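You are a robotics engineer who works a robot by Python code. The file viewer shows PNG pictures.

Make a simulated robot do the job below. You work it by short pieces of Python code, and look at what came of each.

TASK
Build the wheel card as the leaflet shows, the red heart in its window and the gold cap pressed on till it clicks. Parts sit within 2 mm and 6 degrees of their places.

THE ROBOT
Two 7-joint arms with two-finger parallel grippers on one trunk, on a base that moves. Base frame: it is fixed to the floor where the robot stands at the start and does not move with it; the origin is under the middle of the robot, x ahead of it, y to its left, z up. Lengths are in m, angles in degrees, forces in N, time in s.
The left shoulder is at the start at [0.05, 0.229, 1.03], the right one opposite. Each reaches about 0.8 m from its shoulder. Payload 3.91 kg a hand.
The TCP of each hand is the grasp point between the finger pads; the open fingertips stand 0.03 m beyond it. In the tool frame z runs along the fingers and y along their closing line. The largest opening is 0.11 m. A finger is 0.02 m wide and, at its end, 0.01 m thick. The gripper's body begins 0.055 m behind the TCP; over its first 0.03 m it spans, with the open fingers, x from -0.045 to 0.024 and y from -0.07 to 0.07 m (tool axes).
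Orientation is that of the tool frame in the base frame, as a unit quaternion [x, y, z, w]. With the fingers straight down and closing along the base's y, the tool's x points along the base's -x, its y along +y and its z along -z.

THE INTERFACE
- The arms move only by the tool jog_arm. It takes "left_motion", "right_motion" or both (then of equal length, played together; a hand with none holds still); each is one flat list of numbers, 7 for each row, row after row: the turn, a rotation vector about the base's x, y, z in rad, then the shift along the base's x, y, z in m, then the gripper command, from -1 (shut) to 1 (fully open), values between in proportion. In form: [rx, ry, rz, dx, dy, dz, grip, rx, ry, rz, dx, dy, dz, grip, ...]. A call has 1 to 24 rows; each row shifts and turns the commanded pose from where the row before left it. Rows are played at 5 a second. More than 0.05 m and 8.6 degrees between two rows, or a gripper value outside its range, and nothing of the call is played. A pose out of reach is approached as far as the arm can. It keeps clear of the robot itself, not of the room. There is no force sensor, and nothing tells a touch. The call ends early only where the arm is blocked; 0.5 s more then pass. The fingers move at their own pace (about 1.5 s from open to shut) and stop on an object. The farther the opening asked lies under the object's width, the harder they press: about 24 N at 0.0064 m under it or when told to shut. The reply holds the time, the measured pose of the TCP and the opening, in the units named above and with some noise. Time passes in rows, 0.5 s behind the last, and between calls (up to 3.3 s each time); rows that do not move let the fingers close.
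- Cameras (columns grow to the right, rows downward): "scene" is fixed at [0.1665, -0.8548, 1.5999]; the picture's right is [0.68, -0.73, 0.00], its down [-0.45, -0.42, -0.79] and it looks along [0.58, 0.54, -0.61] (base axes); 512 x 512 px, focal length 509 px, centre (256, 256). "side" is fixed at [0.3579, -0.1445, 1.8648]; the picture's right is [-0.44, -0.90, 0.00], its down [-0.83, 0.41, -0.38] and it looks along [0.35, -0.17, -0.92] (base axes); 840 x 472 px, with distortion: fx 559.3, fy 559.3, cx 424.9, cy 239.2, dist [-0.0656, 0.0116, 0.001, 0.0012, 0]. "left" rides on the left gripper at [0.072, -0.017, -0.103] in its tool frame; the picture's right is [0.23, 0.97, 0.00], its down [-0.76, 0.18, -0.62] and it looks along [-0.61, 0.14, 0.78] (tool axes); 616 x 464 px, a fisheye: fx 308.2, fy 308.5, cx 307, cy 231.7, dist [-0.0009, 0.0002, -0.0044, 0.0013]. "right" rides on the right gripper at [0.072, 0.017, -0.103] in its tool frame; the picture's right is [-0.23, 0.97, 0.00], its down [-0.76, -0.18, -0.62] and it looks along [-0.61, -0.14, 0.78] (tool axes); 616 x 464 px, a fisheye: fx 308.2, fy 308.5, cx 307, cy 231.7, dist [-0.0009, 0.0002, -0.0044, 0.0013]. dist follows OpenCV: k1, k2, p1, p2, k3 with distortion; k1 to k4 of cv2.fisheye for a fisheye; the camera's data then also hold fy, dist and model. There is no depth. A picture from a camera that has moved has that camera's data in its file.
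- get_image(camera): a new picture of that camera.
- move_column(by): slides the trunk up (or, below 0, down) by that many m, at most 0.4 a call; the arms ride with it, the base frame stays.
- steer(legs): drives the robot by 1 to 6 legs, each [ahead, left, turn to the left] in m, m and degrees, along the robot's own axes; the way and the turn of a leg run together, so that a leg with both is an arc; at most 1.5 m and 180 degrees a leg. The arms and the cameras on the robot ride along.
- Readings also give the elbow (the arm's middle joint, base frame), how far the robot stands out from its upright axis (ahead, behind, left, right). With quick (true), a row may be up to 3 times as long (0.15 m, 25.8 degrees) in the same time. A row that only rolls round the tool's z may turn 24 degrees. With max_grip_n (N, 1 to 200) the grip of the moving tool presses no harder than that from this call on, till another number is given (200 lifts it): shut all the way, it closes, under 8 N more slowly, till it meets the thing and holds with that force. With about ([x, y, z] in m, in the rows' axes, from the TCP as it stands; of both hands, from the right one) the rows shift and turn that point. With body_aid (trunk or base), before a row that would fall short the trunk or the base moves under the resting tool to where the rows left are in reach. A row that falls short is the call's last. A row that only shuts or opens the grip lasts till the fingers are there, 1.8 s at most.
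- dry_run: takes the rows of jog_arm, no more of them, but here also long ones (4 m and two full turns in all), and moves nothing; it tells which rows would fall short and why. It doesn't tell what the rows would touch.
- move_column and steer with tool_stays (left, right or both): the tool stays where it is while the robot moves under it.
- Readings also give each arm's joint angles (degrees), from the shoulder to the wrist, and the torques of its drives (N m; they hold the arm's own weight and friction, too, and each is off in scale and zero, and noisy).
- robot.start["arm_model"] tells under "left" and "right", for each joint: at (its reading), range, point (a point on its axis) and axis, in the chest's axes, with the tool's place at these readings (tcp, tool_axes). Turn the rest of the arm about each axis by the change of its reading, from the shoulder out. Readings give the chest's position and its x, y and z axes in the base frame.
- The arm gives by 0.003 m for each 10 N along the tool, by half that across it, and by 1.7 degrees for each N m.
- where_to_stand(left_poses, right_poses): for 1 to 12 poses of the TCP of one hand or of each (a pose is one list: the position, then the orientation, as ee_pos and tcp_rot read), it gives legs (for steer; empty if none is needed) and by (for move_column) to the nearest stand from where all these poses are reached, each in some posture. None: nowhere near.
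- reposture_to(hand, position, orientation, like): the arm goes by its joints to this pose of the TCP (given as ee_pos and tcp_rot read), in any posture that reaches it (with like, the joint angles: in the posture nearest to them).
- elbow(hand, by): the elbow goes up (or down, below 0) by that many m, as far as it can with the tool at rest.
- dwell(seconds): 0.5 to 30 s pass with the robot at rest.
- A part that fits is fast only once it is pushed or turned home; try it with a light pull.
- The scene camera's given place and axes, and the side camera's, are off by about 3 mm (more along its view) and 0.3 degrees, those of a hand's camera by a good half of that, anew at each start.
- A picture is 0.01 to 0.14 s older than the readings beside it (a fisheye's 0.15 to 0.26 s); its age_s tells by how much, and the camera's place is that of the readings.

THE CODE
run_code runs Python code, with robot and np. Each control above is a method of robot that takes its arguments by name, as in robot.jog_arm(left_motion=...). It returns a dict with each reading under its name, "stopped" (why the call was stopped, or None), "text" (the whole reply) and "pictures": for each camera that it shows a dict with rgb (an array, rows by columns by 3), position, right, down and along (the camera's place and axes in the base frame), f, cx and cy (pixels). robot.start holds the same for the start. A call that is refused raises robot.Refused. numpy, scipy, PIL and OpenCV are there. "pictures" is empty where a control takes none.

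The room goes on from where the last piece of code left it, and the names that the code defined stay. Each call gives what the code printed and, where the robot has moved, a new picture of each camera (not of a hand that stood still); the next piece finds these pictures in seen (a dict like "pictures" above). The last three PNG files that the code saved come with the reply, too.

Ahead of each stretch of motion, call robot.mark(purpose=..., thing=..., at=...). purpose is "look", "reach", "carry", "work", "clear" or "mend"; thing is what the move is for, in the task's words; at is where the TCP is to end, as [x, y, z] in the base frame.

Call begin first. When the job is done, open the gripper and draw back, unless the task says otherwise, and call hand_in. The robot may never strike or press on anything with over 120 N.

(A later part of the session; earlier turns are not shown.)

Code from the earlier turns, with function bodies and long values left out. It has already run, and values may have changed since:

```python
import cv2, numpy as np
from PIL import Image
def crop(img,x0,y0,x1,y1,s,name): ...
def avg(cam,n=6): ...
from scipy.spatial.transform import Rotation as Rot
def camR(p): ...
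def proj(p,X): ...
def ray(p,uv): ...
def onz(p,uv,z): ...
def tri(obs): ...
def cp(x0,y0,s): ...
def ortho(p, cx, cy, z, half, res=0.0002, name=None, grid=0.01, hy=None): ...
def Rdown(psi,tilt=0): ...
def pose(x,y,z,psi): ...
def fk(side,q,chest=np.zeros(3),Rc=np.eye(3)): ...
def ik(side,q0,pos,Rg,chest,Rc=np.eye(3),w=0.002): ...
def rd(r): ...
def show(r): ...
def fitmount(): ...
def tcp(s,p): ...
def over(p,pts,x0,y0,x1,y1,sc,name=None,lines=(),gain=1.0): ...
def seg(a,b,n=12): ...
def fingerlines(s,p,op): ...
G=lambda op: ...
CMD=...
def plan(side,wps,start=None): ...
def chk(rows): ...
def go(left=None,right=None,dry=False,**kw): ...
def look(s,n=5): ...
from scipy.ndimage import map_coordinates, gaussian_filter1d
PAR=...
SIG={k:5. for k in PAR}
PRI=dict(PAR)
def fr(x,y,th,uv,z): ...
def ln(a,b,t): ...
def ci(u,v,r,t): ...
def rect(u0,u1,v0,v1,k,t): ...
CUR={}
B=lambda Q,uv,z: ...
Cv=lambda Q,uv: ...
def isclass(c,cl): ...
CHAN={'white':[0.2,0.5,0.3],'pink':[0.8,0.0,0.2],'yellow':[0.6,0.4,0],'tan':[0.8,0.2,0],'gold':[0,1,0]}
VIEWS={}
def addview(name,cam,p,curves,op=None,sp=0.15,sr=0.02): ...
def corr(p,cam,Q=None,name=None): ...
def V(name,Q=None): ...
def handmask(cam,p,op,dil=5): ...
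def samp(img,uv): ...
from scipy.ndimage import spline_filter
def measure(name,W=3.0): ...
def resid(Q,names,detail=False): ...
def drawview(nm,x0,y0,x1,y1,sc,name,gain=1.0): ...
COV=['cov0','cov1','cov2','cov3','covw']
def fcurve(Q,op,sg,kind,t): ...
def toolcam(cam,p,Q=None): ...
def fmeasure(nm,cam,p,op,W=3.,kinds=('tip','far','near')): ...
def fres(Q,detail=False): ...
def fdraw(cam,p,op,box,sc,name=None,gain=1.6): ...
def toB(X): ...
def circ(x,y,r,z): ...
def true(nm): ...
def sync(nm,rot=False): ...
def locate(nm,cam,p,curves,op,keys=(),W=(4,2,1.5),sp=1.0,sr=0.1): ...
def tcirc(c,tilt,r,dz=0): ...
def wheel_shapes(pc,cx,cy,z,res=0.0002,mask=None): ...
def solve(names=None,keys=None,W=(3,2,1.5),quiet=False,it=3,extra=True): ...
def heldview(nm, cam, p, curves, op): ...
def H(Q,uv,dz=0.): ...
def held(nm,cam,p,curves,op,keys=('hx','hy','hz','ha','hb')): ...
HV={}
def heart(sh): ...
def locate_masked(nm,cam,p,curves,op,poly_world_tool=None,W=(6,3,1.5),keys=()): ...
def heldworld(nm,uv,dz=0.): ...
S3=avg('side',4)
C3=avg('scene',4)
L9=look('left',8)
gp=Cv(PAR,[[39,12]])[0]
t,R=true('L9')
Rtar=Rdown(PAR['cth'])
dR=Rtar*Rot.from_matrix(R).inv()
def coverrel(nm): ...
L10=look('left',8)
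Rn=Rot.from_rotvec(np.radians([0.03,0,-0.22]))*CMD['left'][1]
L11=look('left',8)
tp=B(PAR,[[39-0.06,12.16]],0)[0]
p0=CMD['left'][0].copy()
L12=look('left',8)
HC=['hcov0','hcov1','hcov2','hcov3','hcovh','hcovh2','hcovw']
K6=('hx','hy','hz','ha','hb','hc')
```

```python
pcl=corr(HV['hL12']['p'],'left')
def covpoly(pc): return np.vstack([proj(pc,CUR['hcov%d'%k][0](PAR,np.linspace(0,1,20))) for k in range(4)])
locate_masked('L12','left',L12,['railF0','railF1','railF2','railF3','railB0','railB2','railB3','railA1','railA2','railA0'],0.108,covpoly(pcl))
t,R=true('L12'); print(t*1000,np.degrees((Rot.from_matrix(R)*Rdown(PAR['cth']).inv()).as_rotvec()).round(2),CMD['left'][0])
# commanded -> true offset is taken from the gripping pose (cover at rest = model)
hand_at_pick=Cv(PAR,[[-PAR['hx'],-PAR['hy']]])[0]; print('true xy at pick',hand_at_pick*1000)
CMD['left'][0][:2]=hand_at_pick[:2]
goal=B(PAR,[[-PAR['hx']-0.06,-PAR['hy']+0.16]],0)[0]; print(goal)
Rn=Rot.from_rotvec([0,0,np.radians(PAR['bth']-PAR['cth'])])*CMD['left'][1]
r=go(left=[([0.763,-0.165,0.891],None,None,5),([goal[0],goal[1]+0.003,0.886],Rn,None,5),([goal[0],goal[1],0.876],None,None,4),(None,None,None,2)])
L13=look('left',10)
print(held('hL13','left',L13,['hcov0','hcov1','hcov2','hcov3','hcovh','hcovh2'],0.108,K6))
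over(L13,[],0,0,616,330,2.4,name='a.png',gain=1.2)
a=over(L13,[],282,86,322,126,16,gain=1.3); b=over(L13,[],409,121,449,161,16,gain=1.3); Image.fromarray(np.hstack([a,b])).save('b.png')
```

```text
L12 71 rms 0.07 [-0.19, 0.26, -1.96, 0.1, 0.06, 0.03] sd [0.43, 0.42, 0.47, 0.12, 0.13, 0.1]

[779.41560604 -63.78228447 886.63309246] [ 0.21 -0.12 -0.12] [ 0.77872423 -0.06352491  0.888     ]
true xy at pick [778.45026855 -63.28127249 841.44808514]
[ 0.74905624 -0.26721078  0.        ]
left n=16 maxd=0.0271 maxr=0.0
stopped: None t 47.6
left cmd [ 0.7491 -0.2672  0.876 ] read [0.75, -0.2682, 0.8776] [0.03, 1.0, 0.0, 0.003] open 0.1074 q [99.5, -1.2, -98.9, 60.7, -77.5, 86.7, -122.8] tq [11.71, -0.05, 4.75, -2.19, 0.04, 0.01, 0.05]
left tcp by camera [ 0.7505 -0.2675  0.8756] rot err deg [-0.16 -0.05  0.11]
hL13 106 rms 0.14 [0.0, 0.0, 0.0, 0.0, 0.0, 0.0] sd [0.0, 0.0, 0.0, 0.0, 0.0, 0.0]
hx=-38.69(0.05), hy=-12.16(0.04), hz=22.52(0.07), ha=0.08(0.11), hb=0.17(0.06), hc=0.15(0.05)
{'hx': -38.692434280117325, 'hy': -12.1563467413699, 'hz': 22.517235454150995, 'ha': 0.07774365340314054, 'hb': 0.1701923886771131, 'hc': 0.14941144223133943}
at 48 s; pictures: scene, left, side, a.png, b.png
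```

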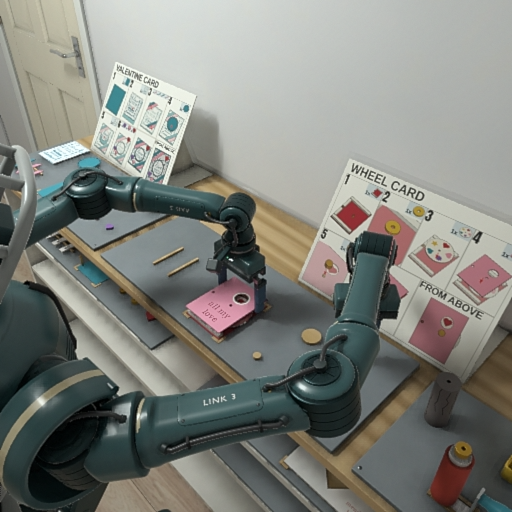

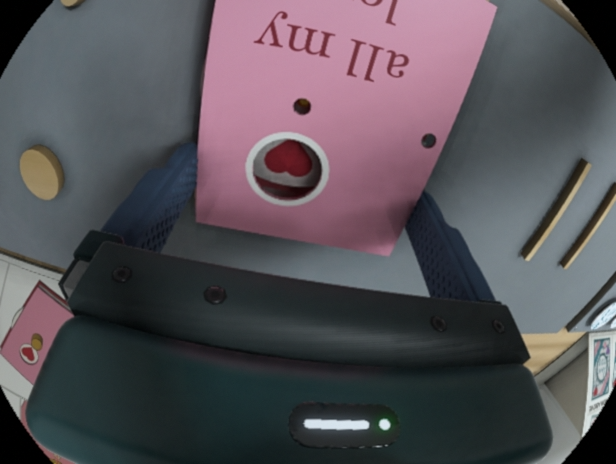

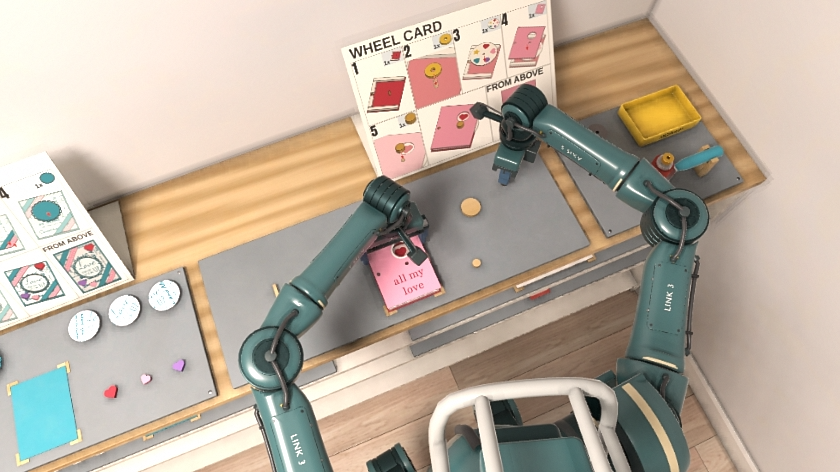

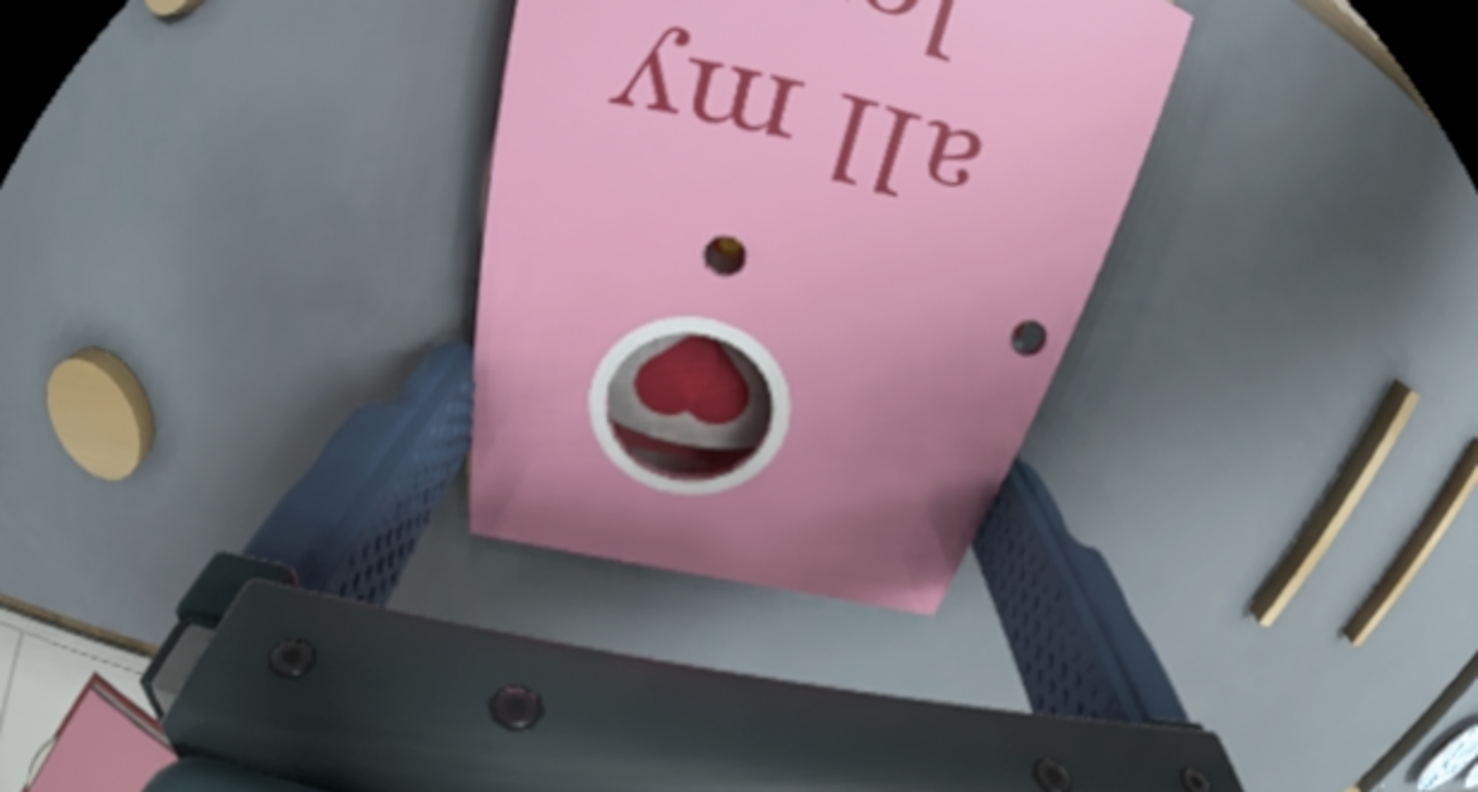

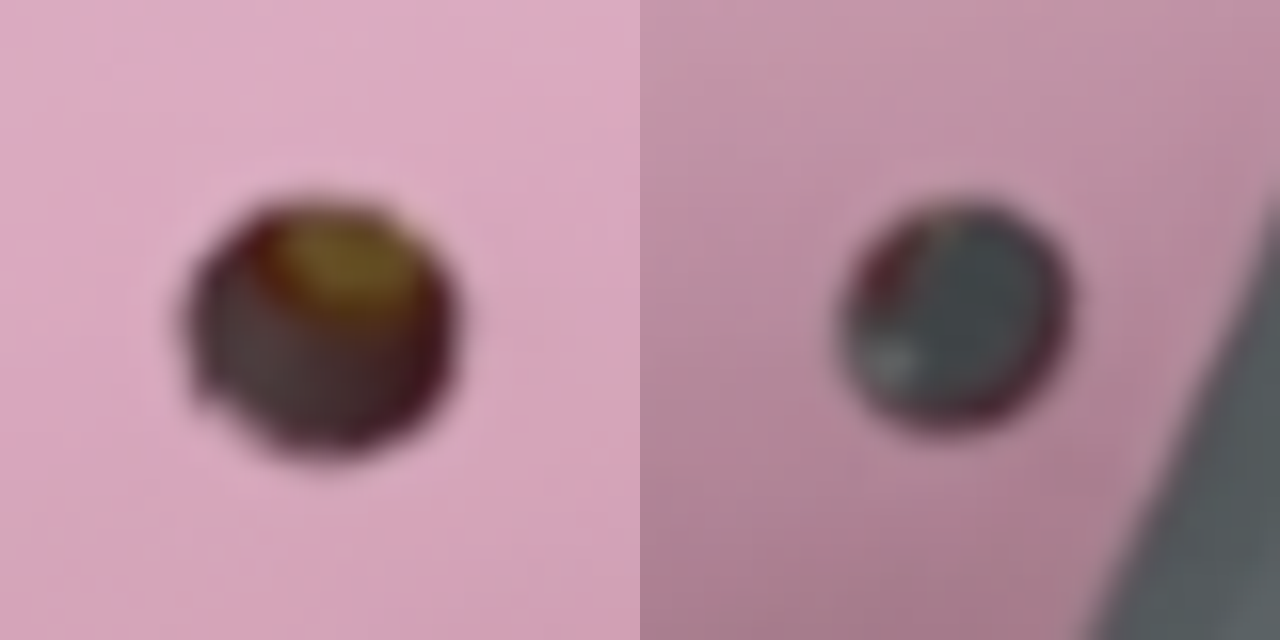

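```python
for k,v,s in (('tx',766.5,3.),('ty',-445.,3.),('tz',838.,3.),('tr',19.,4.),('ex',709.45,1.),('ey',-276.98,1.),('ez',840.,1.)): PAR[k]=PRI[k]=v; SIG[k]=s
CUR['stand']=(lambda Q,t:fr(Q['tx'],Q['ty'],0,ci(0,0,Q['tr'],t),Q['tz']),48,'tan',1,True)
CUR['wheel2']=(lambda Q,t:fr(Q['ex'],Q['ey'],0,ci(0,0,Q['wr'],t),Q['ez']),160,'white',1,True)
addview('S3','side',S3,['stand'],sp=1e-3,sr=1e-4); addview('C3','scene',C3,['stand'],sp=1e-3,sr=1e-4)
for nm in('R5','R6','R7'): VIEWS[nm]['curves']=VIEWS[nm]['curves']+['stand']
solve(['S3','C3','R5','R6','R7'],['tx','ty','tz','tr'],W=(4,2,1.5),extra=False)
# heart outline from R7 (seated wheel)
res=0.0001; hx0,hy0=0.7425,-0.279
im=ortho(V('R7'),hx0,hy0,0.840,0.016,res,grid=0).astype(float)
gch=cv2.GaussianBlur(im[...,1],(0,0),1.5); thr=(np.percentile(gch,85)+np.percentile(gch,10))/2
cs,_=cv2.findContours((gch<thr).astype(np.uint8),cv2.RETR_EXTERNAL,cv2.CHAIN_APPROX_NONE); c=max(cs,key=len)[:,0,:].astype(float)
c=gaussian_filter1d(c,3,axis=0,mode='wrap')
HX=np.c_[hx0+0.016-(c[:,1]+.5)*res,hy0+0.016-(c[:,0]+.5)*res]
if np.sum(HX[:,0]*np.roll(HX[:,1],-1)-np.roll(HX[:,0],-1)*HX[:,1])<0: HX=HX[::-1]
def heartc(Q,t):
    s=np.linspace(0,1,len(HX)+1); Hc=np.vstack([HX,HX[:1]]); return np.c_[np.interp(t,s,Hc[:,0]),np.interp(t,s,Hc[:,1]),np.full(len(t),0.840)]
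CUR['heart']=(heartc,60,'any',-1,True); CHAN['any']=[0,0.6,0.4]
CUR['wheel2']=(CUR['wheel2'][0],200,'any',1,True)
def locate_cover(nm,p,op,curves=('stand','heart','wheel2'),W=(4,2,1.5)):
    pcl=corr(HV['h'+nm]['p'],'left')
    addview(nm,'left',p,list(curves),op,sp=1.0,sr=0.12); v=VIEWS[nm]
    v['img']=np.stack([spline_filter(p['rgb'][...,c].astype(float),3) for c in range(3)],-1); m=handmask('left',p,op)
    m2=np.zeros_like(m); cv2.fillPoly(m2,[np.round(covpoly(pcl)).astype(np.int32)],1)
    cv2.fillPoly(m2,[np.round(proj(pcl,CUR['hcovw'][0](PAR,np.linspace(0,1,40)))).astype(np.int32)],0)
    v['mask']=m|cv2.dilate(m2,np.ones((9,9),np.uint8))
    solve([nm],[nm+'_%d'%i for i in range(6)],W=W,extra=False)
    t,R=true(nm); print('tcp',(t*1000).round(2),np.degrees((Rot.from_matrix(R)*Rdown(PAR['bth']).inv()).as_rotvec()).round(2))
    print('hole1 (base frame u,v,z)',toB(heldworld(nm,[0,0])/1000).round(2),'hole2',toB(heldworld(nm,[0,58])/1000).round(2),'corners z',heldworld(nm,[[70,66],[70,-42],[-70,-42],[-70,66]])[:,2].round(1))
locate_cover('L13',L13,0.108)
def pinlines(z=None): return [B(PAR,ci(-0.06,0.16,rr,np.linspace(0,1,30)),zz) for rr,zz in((2,PAR['zp']),(3,PAR['zp']-1))]+[B(PAR,ci(-0.06,58.16,rr,np.linspace(0,1,30)),zz) for rr,zz in((2,845.5),(3,844.5))]
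a=over(V('L13'),[],282,86,322,126,16,gain=1.6,lines=pinlines()); b=over(V('L13'),[],409,121,449,161,16,gain=1.6,lines=pinlines()); Image.fromarray(np.hstack([a,b])).save('b.png')
drawview('L13',0,100,340,230,4.3,'a.png',gain=1.3)
```

```text
S3 48 rms 0.10 [0.0, 0.0, 0.0, 0.0, 0.0, 0.0] sd [0.0, 0.0, 0.0, 0.0, 0.0, 0.0]
C3 48 rms 0.08 [0.0, 0.0, 0.0, 0.0, 0.0, 0.0] sd [0.0, 0.0, 0.0, 0.0, 0.0, 0.0]
R5 174 rms 0.18 [-0.85, 0.84, -0.46, 0.04, 0.17, 0.05] sd [0.0, 0.0, 0.0, 0.0, 0.0, 0.0]
R6 173 rms 0.19 [-0.72, -0.01, -0.57, -0.01, 0.18, -0.02] sd [0.0, 0.0, 0.0, 0.0, 0.0, 0.0]
R7 170 rms 0.22 [-1.34, -0.81, -0.04, 0.15, 0.11, -0.02] sd [0.0, 0.0, 0.0, 0.0, 0.0, 0.0]
tx=769.82(0.06), ty=-449.29(0.11), tz=837.84(0.09), tr=19.51(0.06)
L13 89 rms 0.13 [0.25, -0.31, 0.44, 0.13, 0.03, -0.24] sd [0.31, 0.33, 0.37, 0.09, 0.11, 0.06]

tcp [ 750.74 -267.86  876.06] [ 0.16 -0.15 -0.25]
hole1 (base frame u,v,z) [[ 1.6800e+00 -1.8000e-01  8.5342e+02]] hole2 [[  1.78  57.82 853.66]] corners z [853.7 853.2 853.3 853.7]
at 48 s; pictures: b.png, a.png
```

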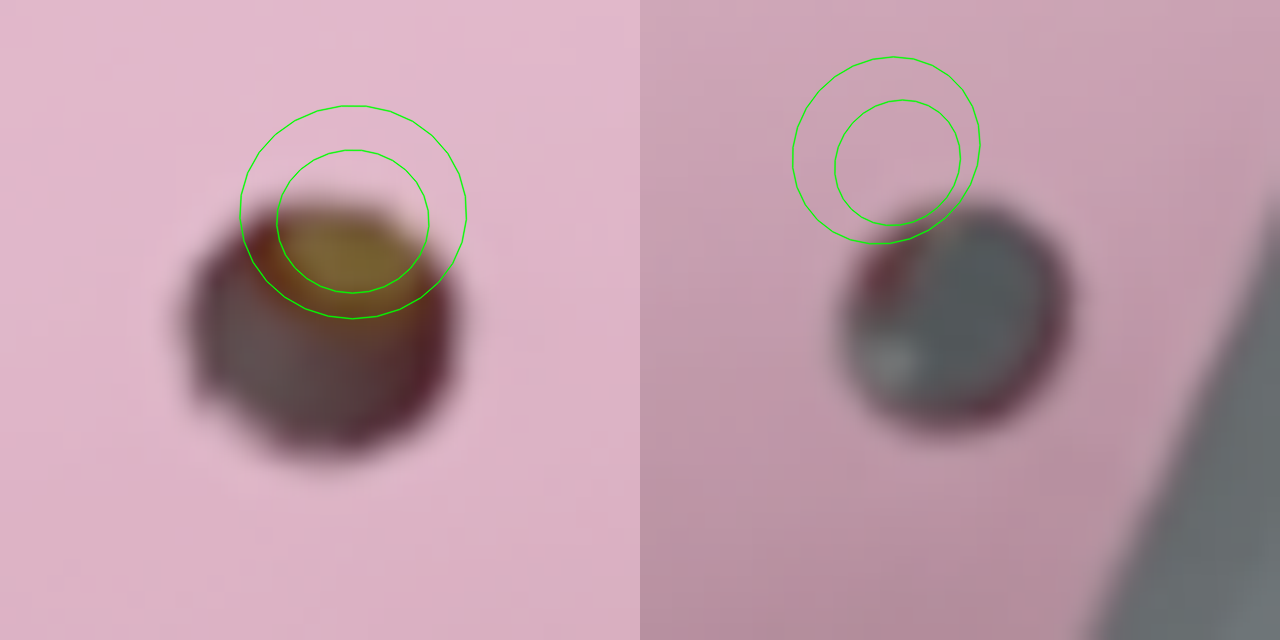

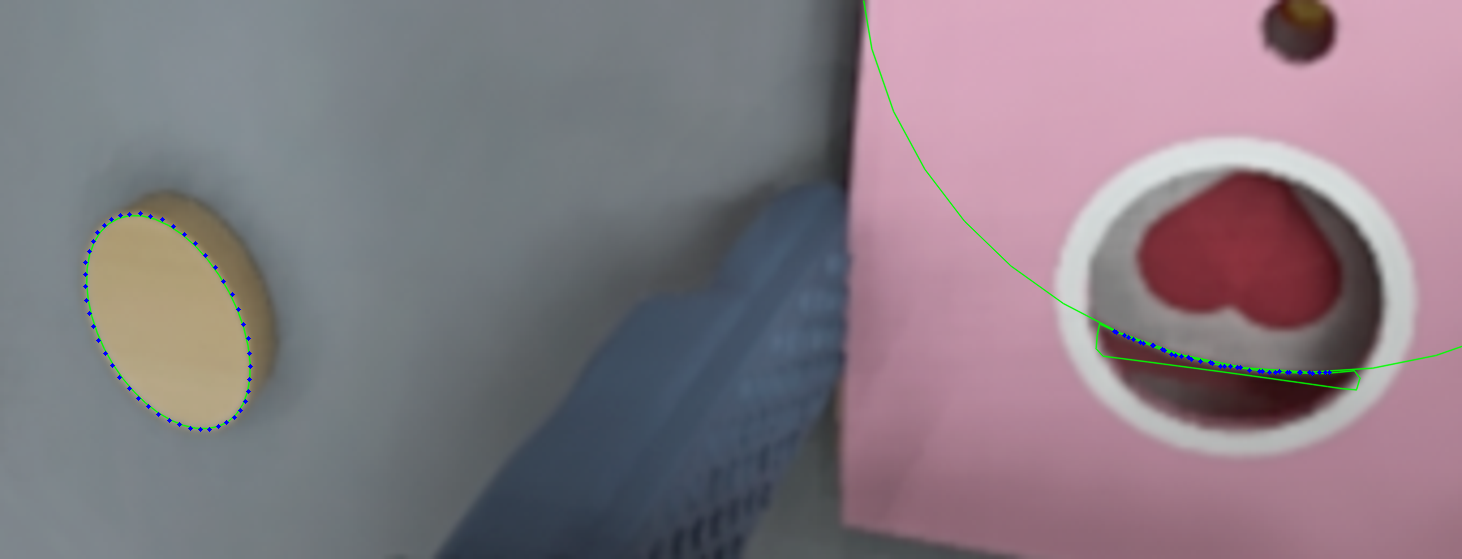

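```python
c=max(cs,key=cv2.contourArea)[:,0,:].astype(float); c=gaussian_filter1d(c,3,axis=0,mode='wrap')
HX=np.c_[hx0+0.016-(c[:,1]+.5)*res,hy0+0.016-(c[:,0]+.5)*res]
if np.sum(HX[:,0]*np.roll(HX[:,1],-1)-np.roll(HX[:,0],-1)*HX[:,1])<0: HX=HX[::-1]
# take out the edge bias of the picture it came from
Tn=np.roll(HX,-3,0)-np.roll(HX,3,0); Nn=np.c_[Tn[:,1],-Tn[:,0]]; HX=HX+Nn/np.linalg.norm(Nn,axis=1)[:,None]*0.00005
locate_cover('L13',L13,0.108)
a=over(V('L13'),[],282,86,322,126,16,gain=1.6,lines=pinlines()); b=over(V('L13'),[],409,121,449,161,16,gain=1.6,lines=pinlines()); Image.fromarray(np.hstack([a,b])).save('b.png')
drawview('L13',220,90,340,220,8,'a.png',gain=1.3)
```

```text
L13 114 rms 0.12 [-0.05, -0.78, 0.49, 0.2, -0.0, -0.15] sd [0.27, 0.21, 0.29, 0.07, 0.11, 0.04]

tcp [ 750.47 -268.09  876.17] [ 0.22 -0.19 -0.15]
hole1 (base frame u,v,z) [[ 1.4700e+00 -4.7000e-01  8.5349e+02]] hole2 [[  1.47  57.53 853.8 ]] corners z [853.8 853.3 853.3 853.8]
at 48 s; pictures: b.png, a.png
```

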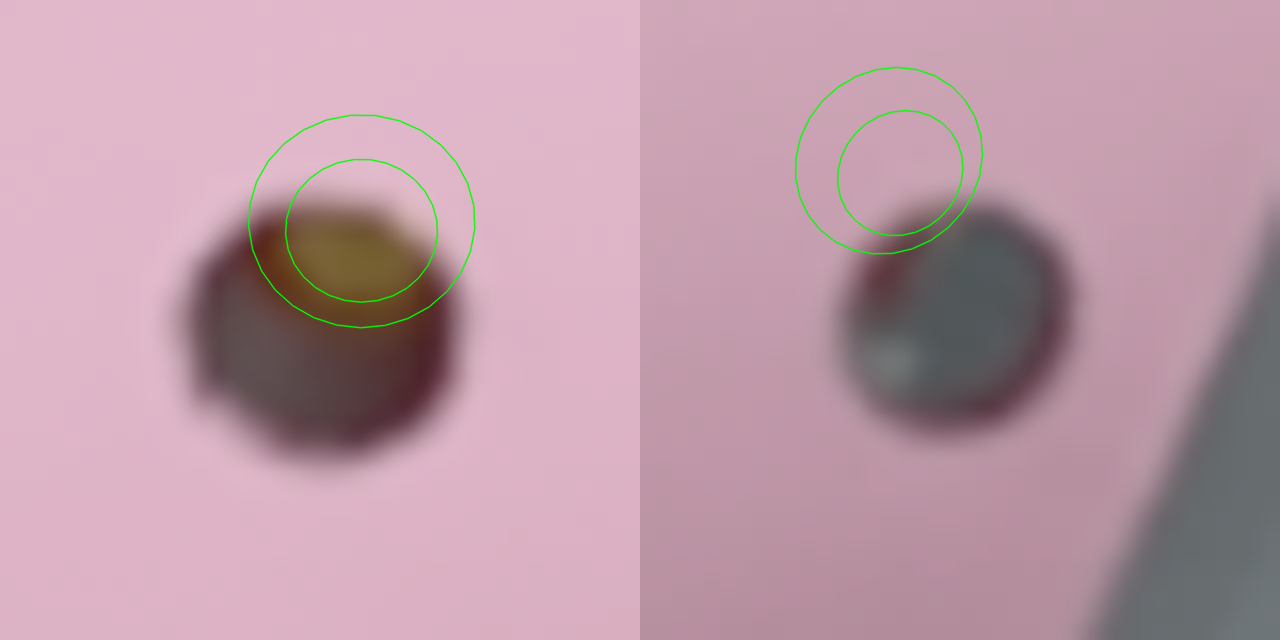

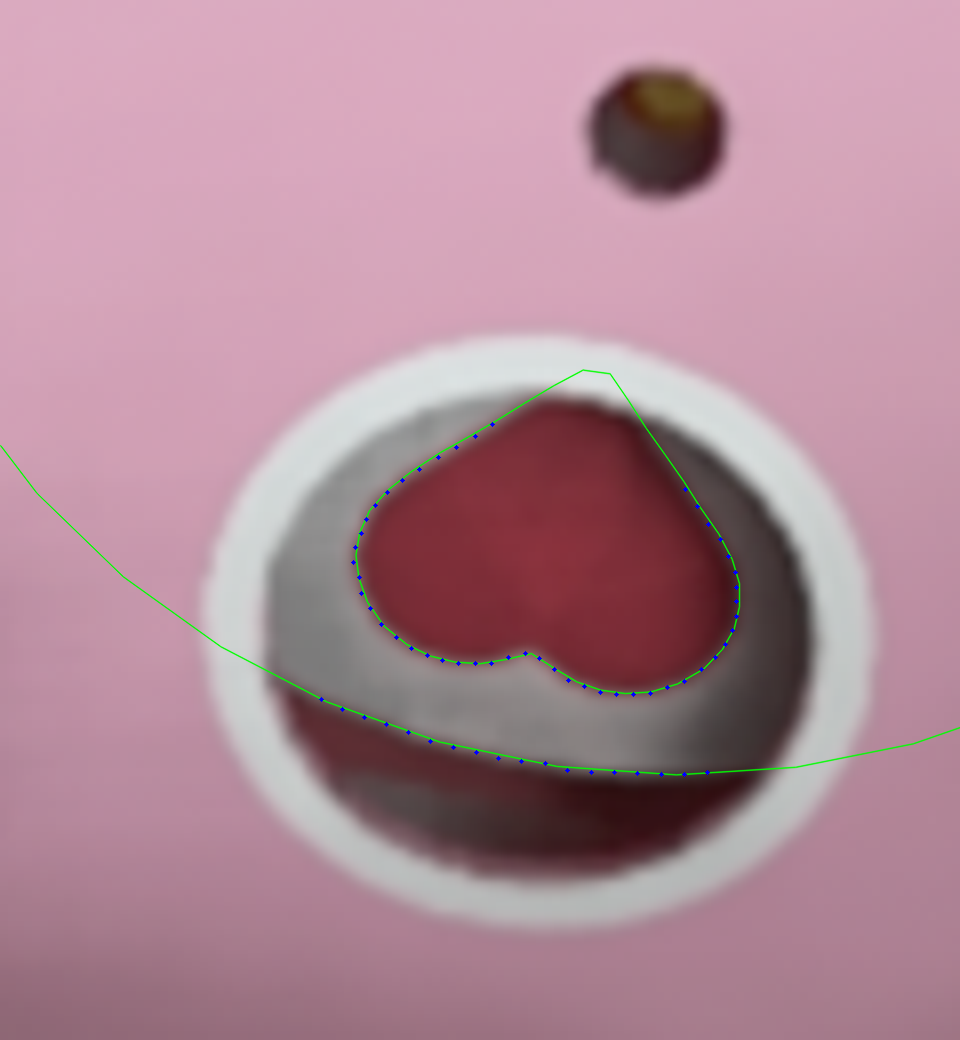

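```python
def Bvec(du,dv,dz): return Rot.from_euler('z',PAR['bth'],degrees=True).apply([du,dv,dz])/1000
p0=CMD['left'][0].copy()
r=go(left=[(p0+Bvec(-1.4,0.55,-2.0),None,None,3),(None,None,None,1)])
L14=look('left',10)
held('hL14','left',L14,['hcov0','hcov1','hcov2','hcov3','hcovh','hcovh2'],0.108,K6)
locate_cover('L14',L14,0.108)
a=over(V('L14'),[],282,86,322,126,16,gain=1.6,lines=pinlines()); b=over(V('L14'),[],409,121,449,161,16,gain=1.6,lines=pinlines()); Image.fromarray(np.hstack([a,b])).save('b.png')
```

```text
left n=4 maxd=0.0012 maxr=0.0
stopped: None t 48.5
left cmd [ 0.7477 -0.2666  0.874 ] read [0.7488, -0.2676, 0.8737] [0.03, 1.0, 0.0, 0.003] open 0.1074 q [99.4, -0.8, -99.0, 61.7, -77.7, 86.4, -122.3] tq [12.47, 0.19, 4.95, -1.8, 0.08, -0.08, 0.08]
left tcp by camera [ 0.7477 -0.2663  0.8744] rot err deg [-0.1  -0.13  0.02]
hL14 106 rms 0.21 [0.0, 0.0, 0.0, 0.0, 0.0, 0.0] sd [0.0, 0.0, 0.0, 0.0, 0.0, 0.0]
hx=-38.75(0.05), hy=-12.13(0.04), hz=22.47(0.07), ha=-0.01(0.12), hb=0.13(0.06), hc=0.12(0.05)
L14 115 rms 0.13 [1.17, -1.99, 0.04, 0.13, -0.05, -0.1] sd [0.26, 0.21, 0.29, 0.07, 0.11, 0.04]

tcp [ 749.02 -268.18  874.57] [ 0.2  -0.31 -0.19]
hole1 (base frame u,v,z) [[ 0.0000e+00 -6.0000e-01  8.5186e+02]] hole2 [[8.0000e-02 5.7400e+01 8.5207e+02]] corners z [852.3 851.9 851.5 851.9]
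at 49 s; pictures: scene, side, b.png
```

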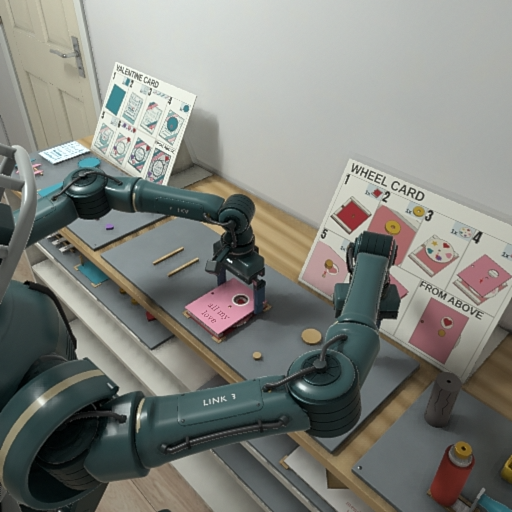

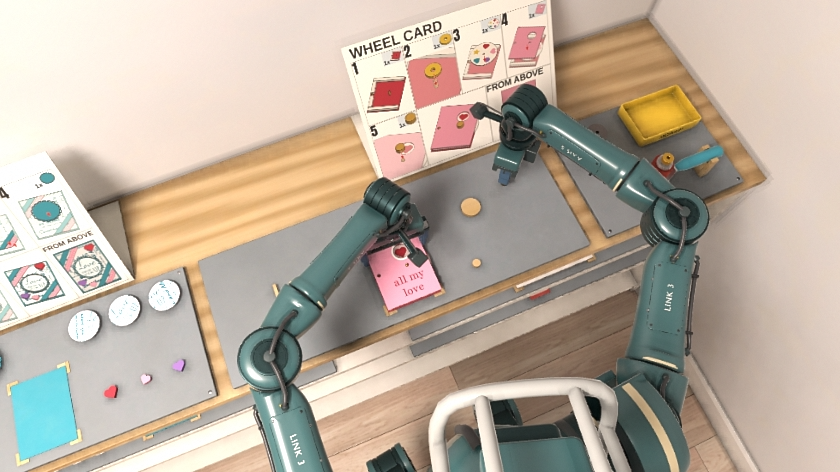

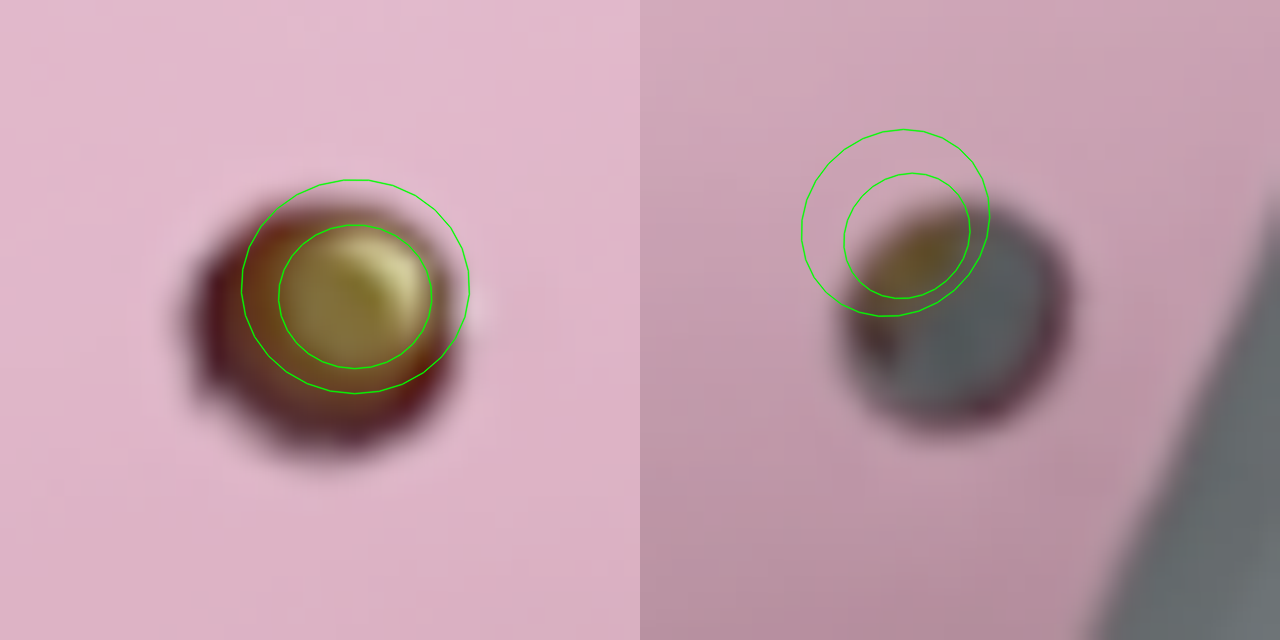

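```python
p0=CMD['left'][0].copy()
r=go(left=[(p0+Bvec(0,0.5,-0.5),None,None,1),(p0+Bvec(0,0.5,-4.2),None,None,4),(None,None,None,1)])
L15=look('left',10)
held('hL15','left',L15,['hcov0','hcov1','hcov2','hcov3','hcovh2'],0.108,K6)
locate_cover('L15',L15,0.108)
a=over(V('L15'),[],282,86,322,126,16,gain=1.6,lines=pinlines()); b=over(V('L15'),[],409,121,449,161,16,gain=1.6,lines=pinlines()); Image.fromarray(np.hstack([a,b])).save('b.png')
```

```text
left n=6 maxd=0.0012 maxr=0.0
stopped: None t 49.8
left cmd [ 0.7477 -0.2661  0.8698] read [0.7489, -0.2684, 0.8703] [0.03, 1.0, 0.0, 0.003] open 0.1074 q [99.0, -0.8, -99.2, 61.7, -77.9, 86.1, -122.3] tq [11.9, -0.08, 4.81, -2.18, 0.07, -0.06, 0.07]
left tcp by camera [ 0.7476 -0.2665  0.8697] rot err deg [-0.04 -0.08 -0.01]
hL15 105 rms 0.19 [0.0, 0.0, 0.0, 0.0, 0.0, 0.0] sd [0.0, 0.0, 0.0, 0.0, 0.0, 0.0]
hx=-38.67(0.08), hy=-12.12(0.04), hz=22.53(0.06), ha=0.03(0.11), hb=0.17(0.07), hc=0.16(0.05)
L15 131 rms 0.12 [0.91, -1.18, 0.33, 0.12, 0.05, 0.01] sd [0.25, 0.12, 0.15, 0.05, 0.1, 0.02]

tcp [ 748.39 -267.48  869.99] [ 0.26 -0.17 -0.11]
hole1 (base frame u,v,z) [[-6.3000e-01  4.0000e-02  8.4731e+02]] hole2 [[-6.8000e-01  5.8040e+01  8.4761e+02]] corners z [847.6 847.1 847.1 847.7]
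at 50 s; pictures: scene, left, side, b.png
```

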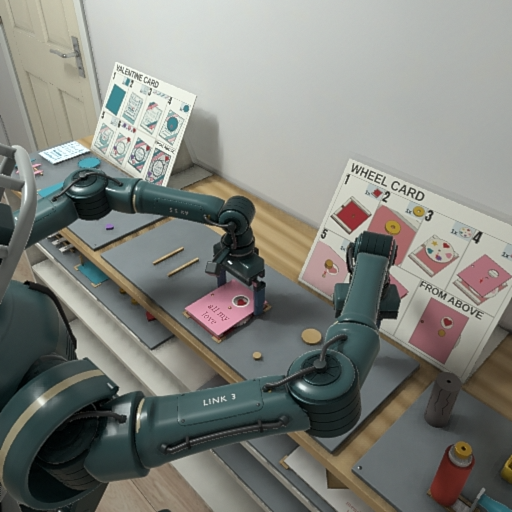

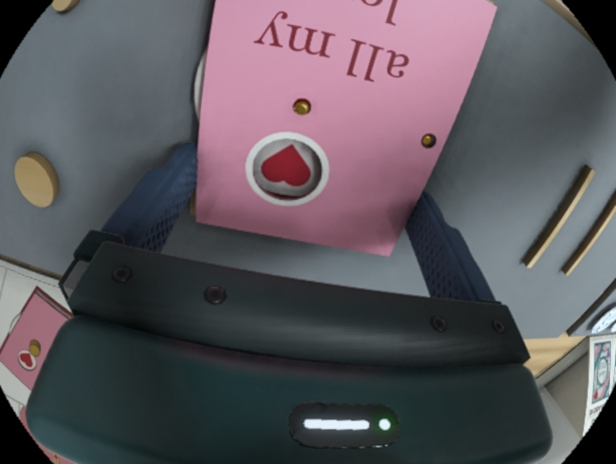

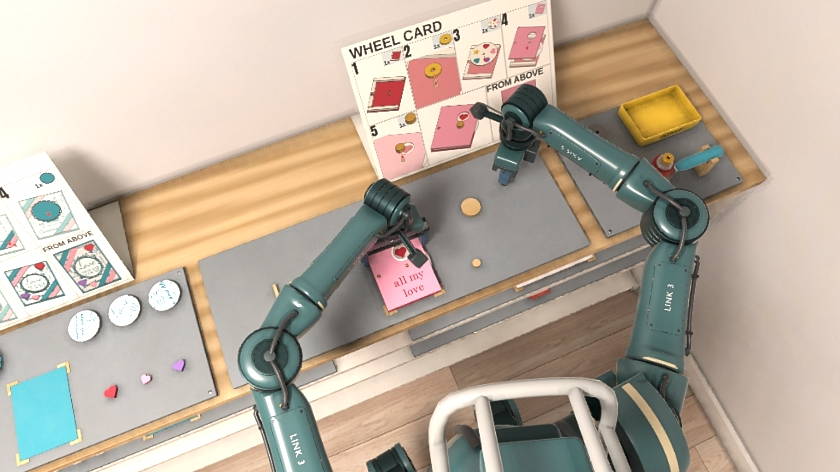

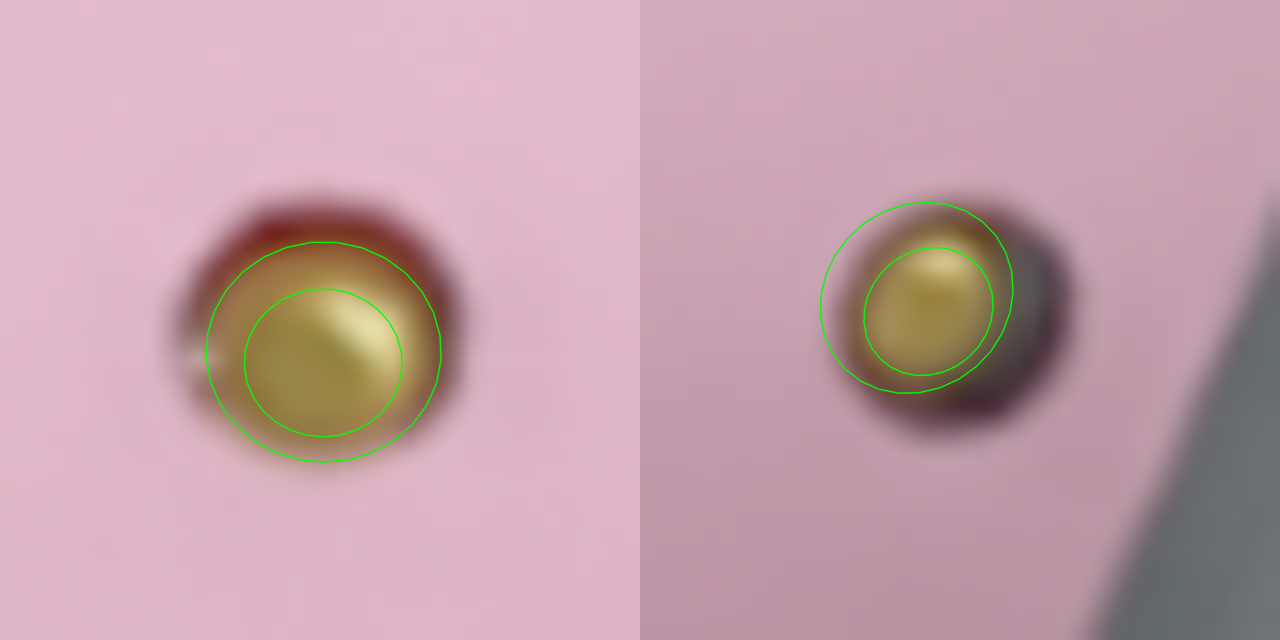

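```python
p0=CMD['left'][0].copy()
r=go(left=[(p0+Bvec(0.4,0,-1.0),None,None,1),(p0+Bvec(0.4,0,-4.8),None,None,3),(None,None,None,1)])
L16=look('left',10)
held('hL16','left',L16,['hcov0','hcov1','hcov2','hcov3'],0.108,K6)
locate_cover('L16',L16,0.108)
a=over(V('L16'),[],282,86,322,126,16,gain=1.6,lines=pinlines()); b=over(V('L16'),[],409,121,449,161,16,gain=1.6,lines=pinlines()); Image.fromarray(np.hstack([a,b])).save('b.png')
Ca=avg('scene',4); crop(Ca['rgb'],175,265,285,350,12,'a.png')
```

```text
left n=5 maxd=0.0016 maxr=0.0
stopped: None t 50.9
left cmd [ 0.7481 -0.2661  0.865 ] read [0.7494, -0.2682, 0.8656] [0.03, 1.0, -0.001, 0.002] open 0.1074 q [98.6, -0.8, -99.3, 61.7, -78.1, 85.7, -122.4] tq [10.92, 0.57, 3.93, -1.49, -0.04, -0.15, 0.08]
left tcp by camera [ 0.7487 -0.2659  0.8668] rot err deg [-0.2  -0.09 -0.04]
hL16 83 rms 0.21 [0.0, 0.0, 0.0, 0.0, 0.0, 0.0] sd [0.0, 0.0, 0.0, 0.0, 0.0, 0.0]
hx=-38.58(0.17), hy=-12.05(0.05), hz=22.56(0.09), ha=0.01(0.12), hb=0.23(0.12), hc=0.16(0.06)
L16 130 rms 0.11 [0.26, -1.73, -0.49, 0.16, 0.13, 0.05] sd [0.25, 0.12, 0.14, 0.05, 0.1, 0.02]

tcp [ 748.69 -267.31  866.15] [ 0.14 -0.08 -0.1 ]
hole1 (base frame u,v,z) [[-2.8000e-01  2.4000e-01  8.4351e+02]] hole2 [[-3.4000e-01  5.8240e+01  8.4367e+02]] corners z [843.5 843.2 843.6 843.9]
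at 51 s; pictures: scene, left, side, b.png, a.png
```

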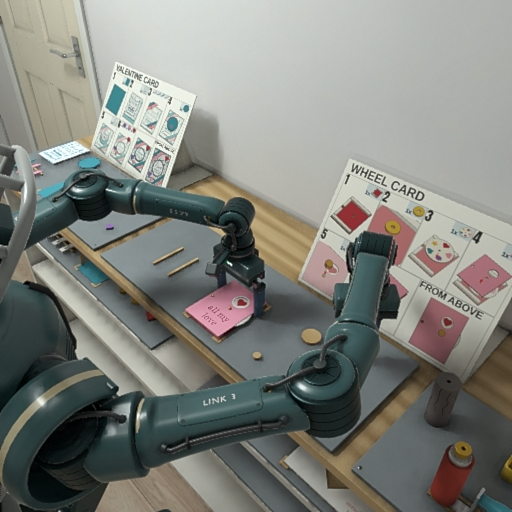

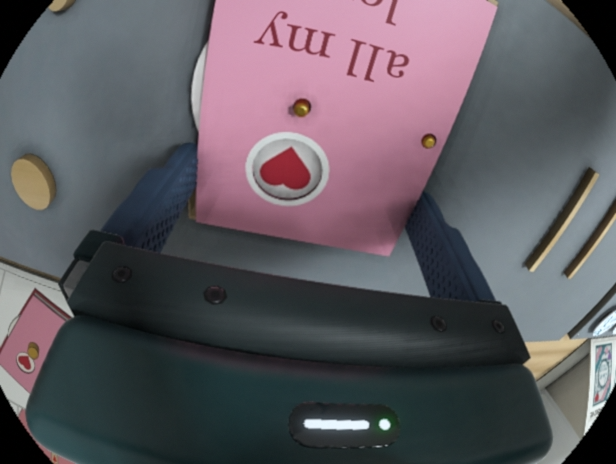

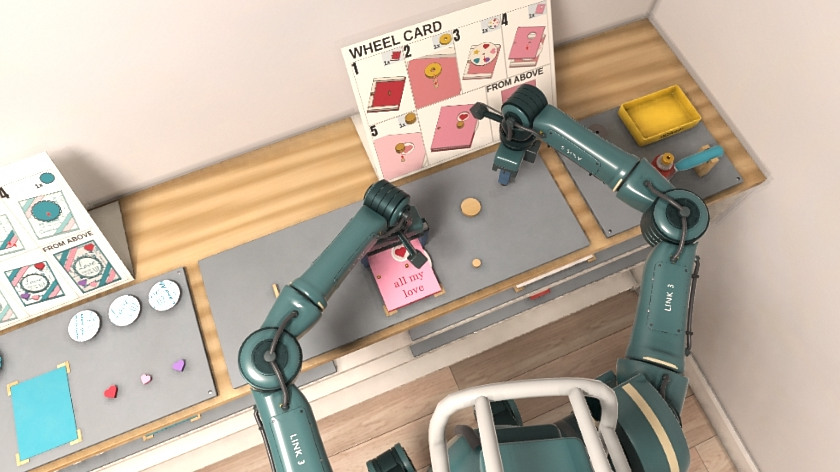

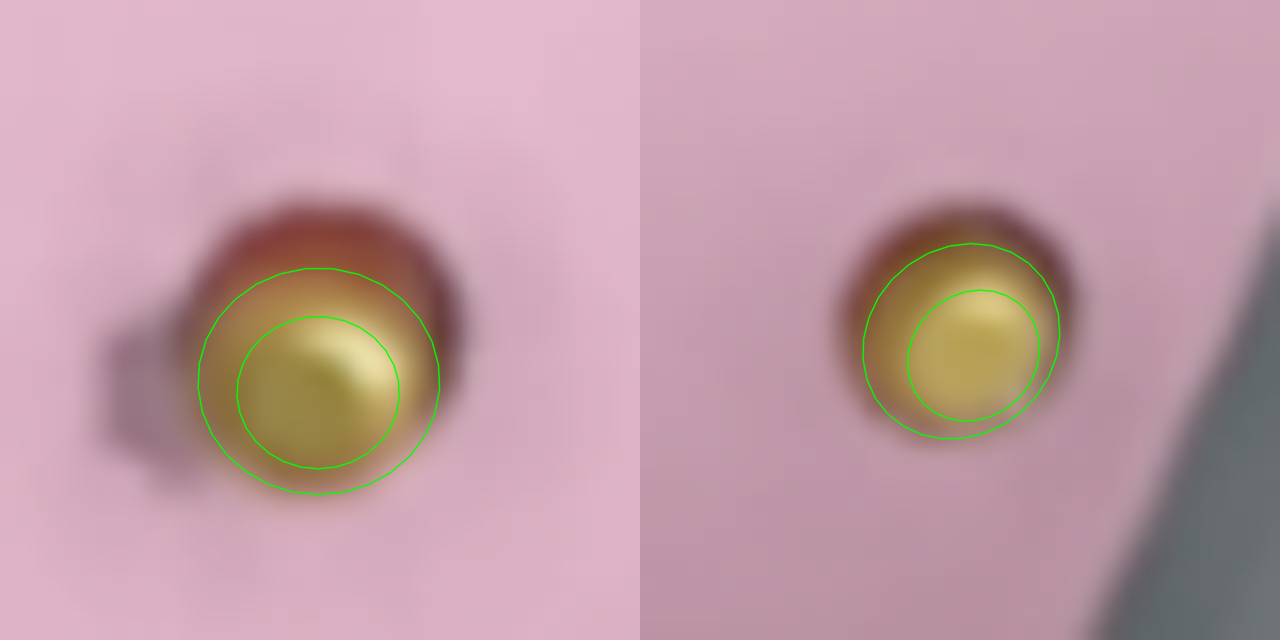

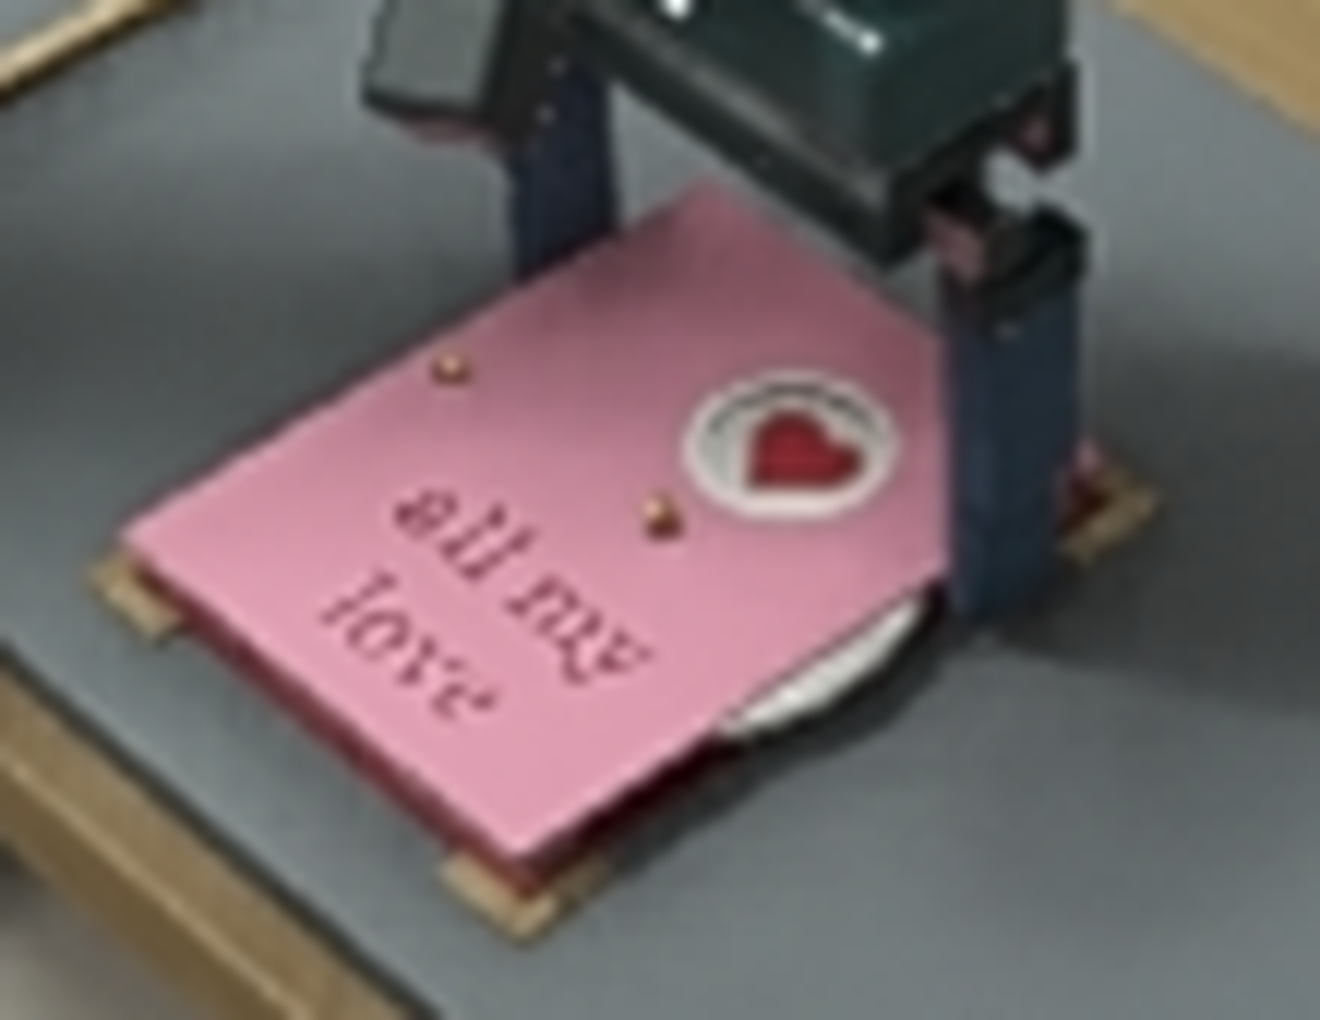

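```python
robot.mark(purpose='clear',thing='pink cover',at=[0.72,-0.05,0.94])
p0=CMD['left'][0].copy()
r=go(left=[(None,None,1.0,1)])
r=go(left=[(p0+[0,-0.0001,0.004],None,None,2),(p0+[0,-0.0001,0.012],None,None,2),(p0+[-0.001,0.004,0.036],None,None,2),([0.732,-0.15,0.932],None,None,4),([0.72,-0.05,0.94],None,None,5)])
L17=look('left',8); S4=avg('side',5); C4=avg('scene',5); R9=look('right',8)
for k,v,s in (('dx',709.68,2.),('dy',-277.0,2.),('dth',PAR['bth'],2.),('dz',843.4,2.)): PAR[k]=PRI[k]=v; SIG[k]=s
Dv=lambda Q,uv: fr(Q['dx'],Q['dy'],Q['dth'],uv,Q['dz'])
for k in range(4): CUR['dcov%d'%k]=(lambda Q,t,k=k:Dv(Q,rect(-Q['cu'],Q['cu'],Q['cv0'],Q['cv1'],k,t)),30,'pink',1,False)
PAR['crw2']=PRI['crw2']=18.9
CUR['dring']=(lambda Q,t:Dv(Q,ci(Q['cwu'],0,Q['crw2'],t)),40,'white',1,True)
CUR['cring']=(lambda Q,t:Cv(Q,ci(Q['cwu'],0,Q['crw2'],t)),40,'white',1,True)
DC=['dcov0','dcov1','dcov2','dcov3']
addview('S4','side',S4,DC,sp=1e-3,sr=1e-4); addview('C4','scene',C4,DC,sp=1e-3,sr=1e-4)
solve(['S4','C4'],['dx','dy','dth','dz'],W=(2,1.5),extra=False)
crop(S4['rgb'],350,215,465,325,9,'a.png'); over(L17,[],0,0,200,200,5,name='b.png')
over(R9,[],275,120,340,185,16,name='c.png',gain=1.2);
```

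```text
left n=1 maxd=0.0000 maxr=0.0
stopped: None t 51.5
left cmd [ 0.7481 -0.2661  0.865 ] read [0.7487, -0.2666, 0.8658] [0.03, 1.0, -0.001, 0.002] open 0.1098 q [98.5, -0.7, -99.4, 61.8, -78.1, 85.6, -122.3] tq [12.37, -0.28, 5.01, -2.23, 0.02, -0.03, 0.09]
left n=15 maxd=0.0371 maxr=0.0
stopped: None t 54.9
left cmd [ 0.72 -0.05  0.94] read [0.722, -0.0511, 0.9407] [0.03, 1.0, -0.001, 0.003] open 0.1098 q [109.0, 36.6, -98.4, 91.1, -74.9, 92.5, -130.0] tq [11.1, -1.28, 5.18, -2.36, 0.01, 0.08, 0.09]
left tcp by camera [ 0.7211 -0.0492  0.9406] rot err deg [-0.18 -0.04 -0.06]
right tcp by camera [ 0.794  -0.5424  0.9006] rot err deg [ 0.04  0.05 -0.02]
S4 115 rms 0.21 [0.0, 0.0, 0.0, 0.0, 0.0, 0.0] sd [0.0, 0.0, 0.0, 0.0, 0.0, 0.0]
C4 119 rms 0.09 [0.0, 0.0, 0.0, 0.0, 0.0, 0.0] sd [0.0, 0.0, 0.0, 0.0, 0.0, 0.0]
dx=709.01(0.13), dy=-276.39(0.08), dth=-3.29(0.10), dz=843.61(0.17)
at 55 s; pictures: scene, left, side, a.png, b.png, c.png
```

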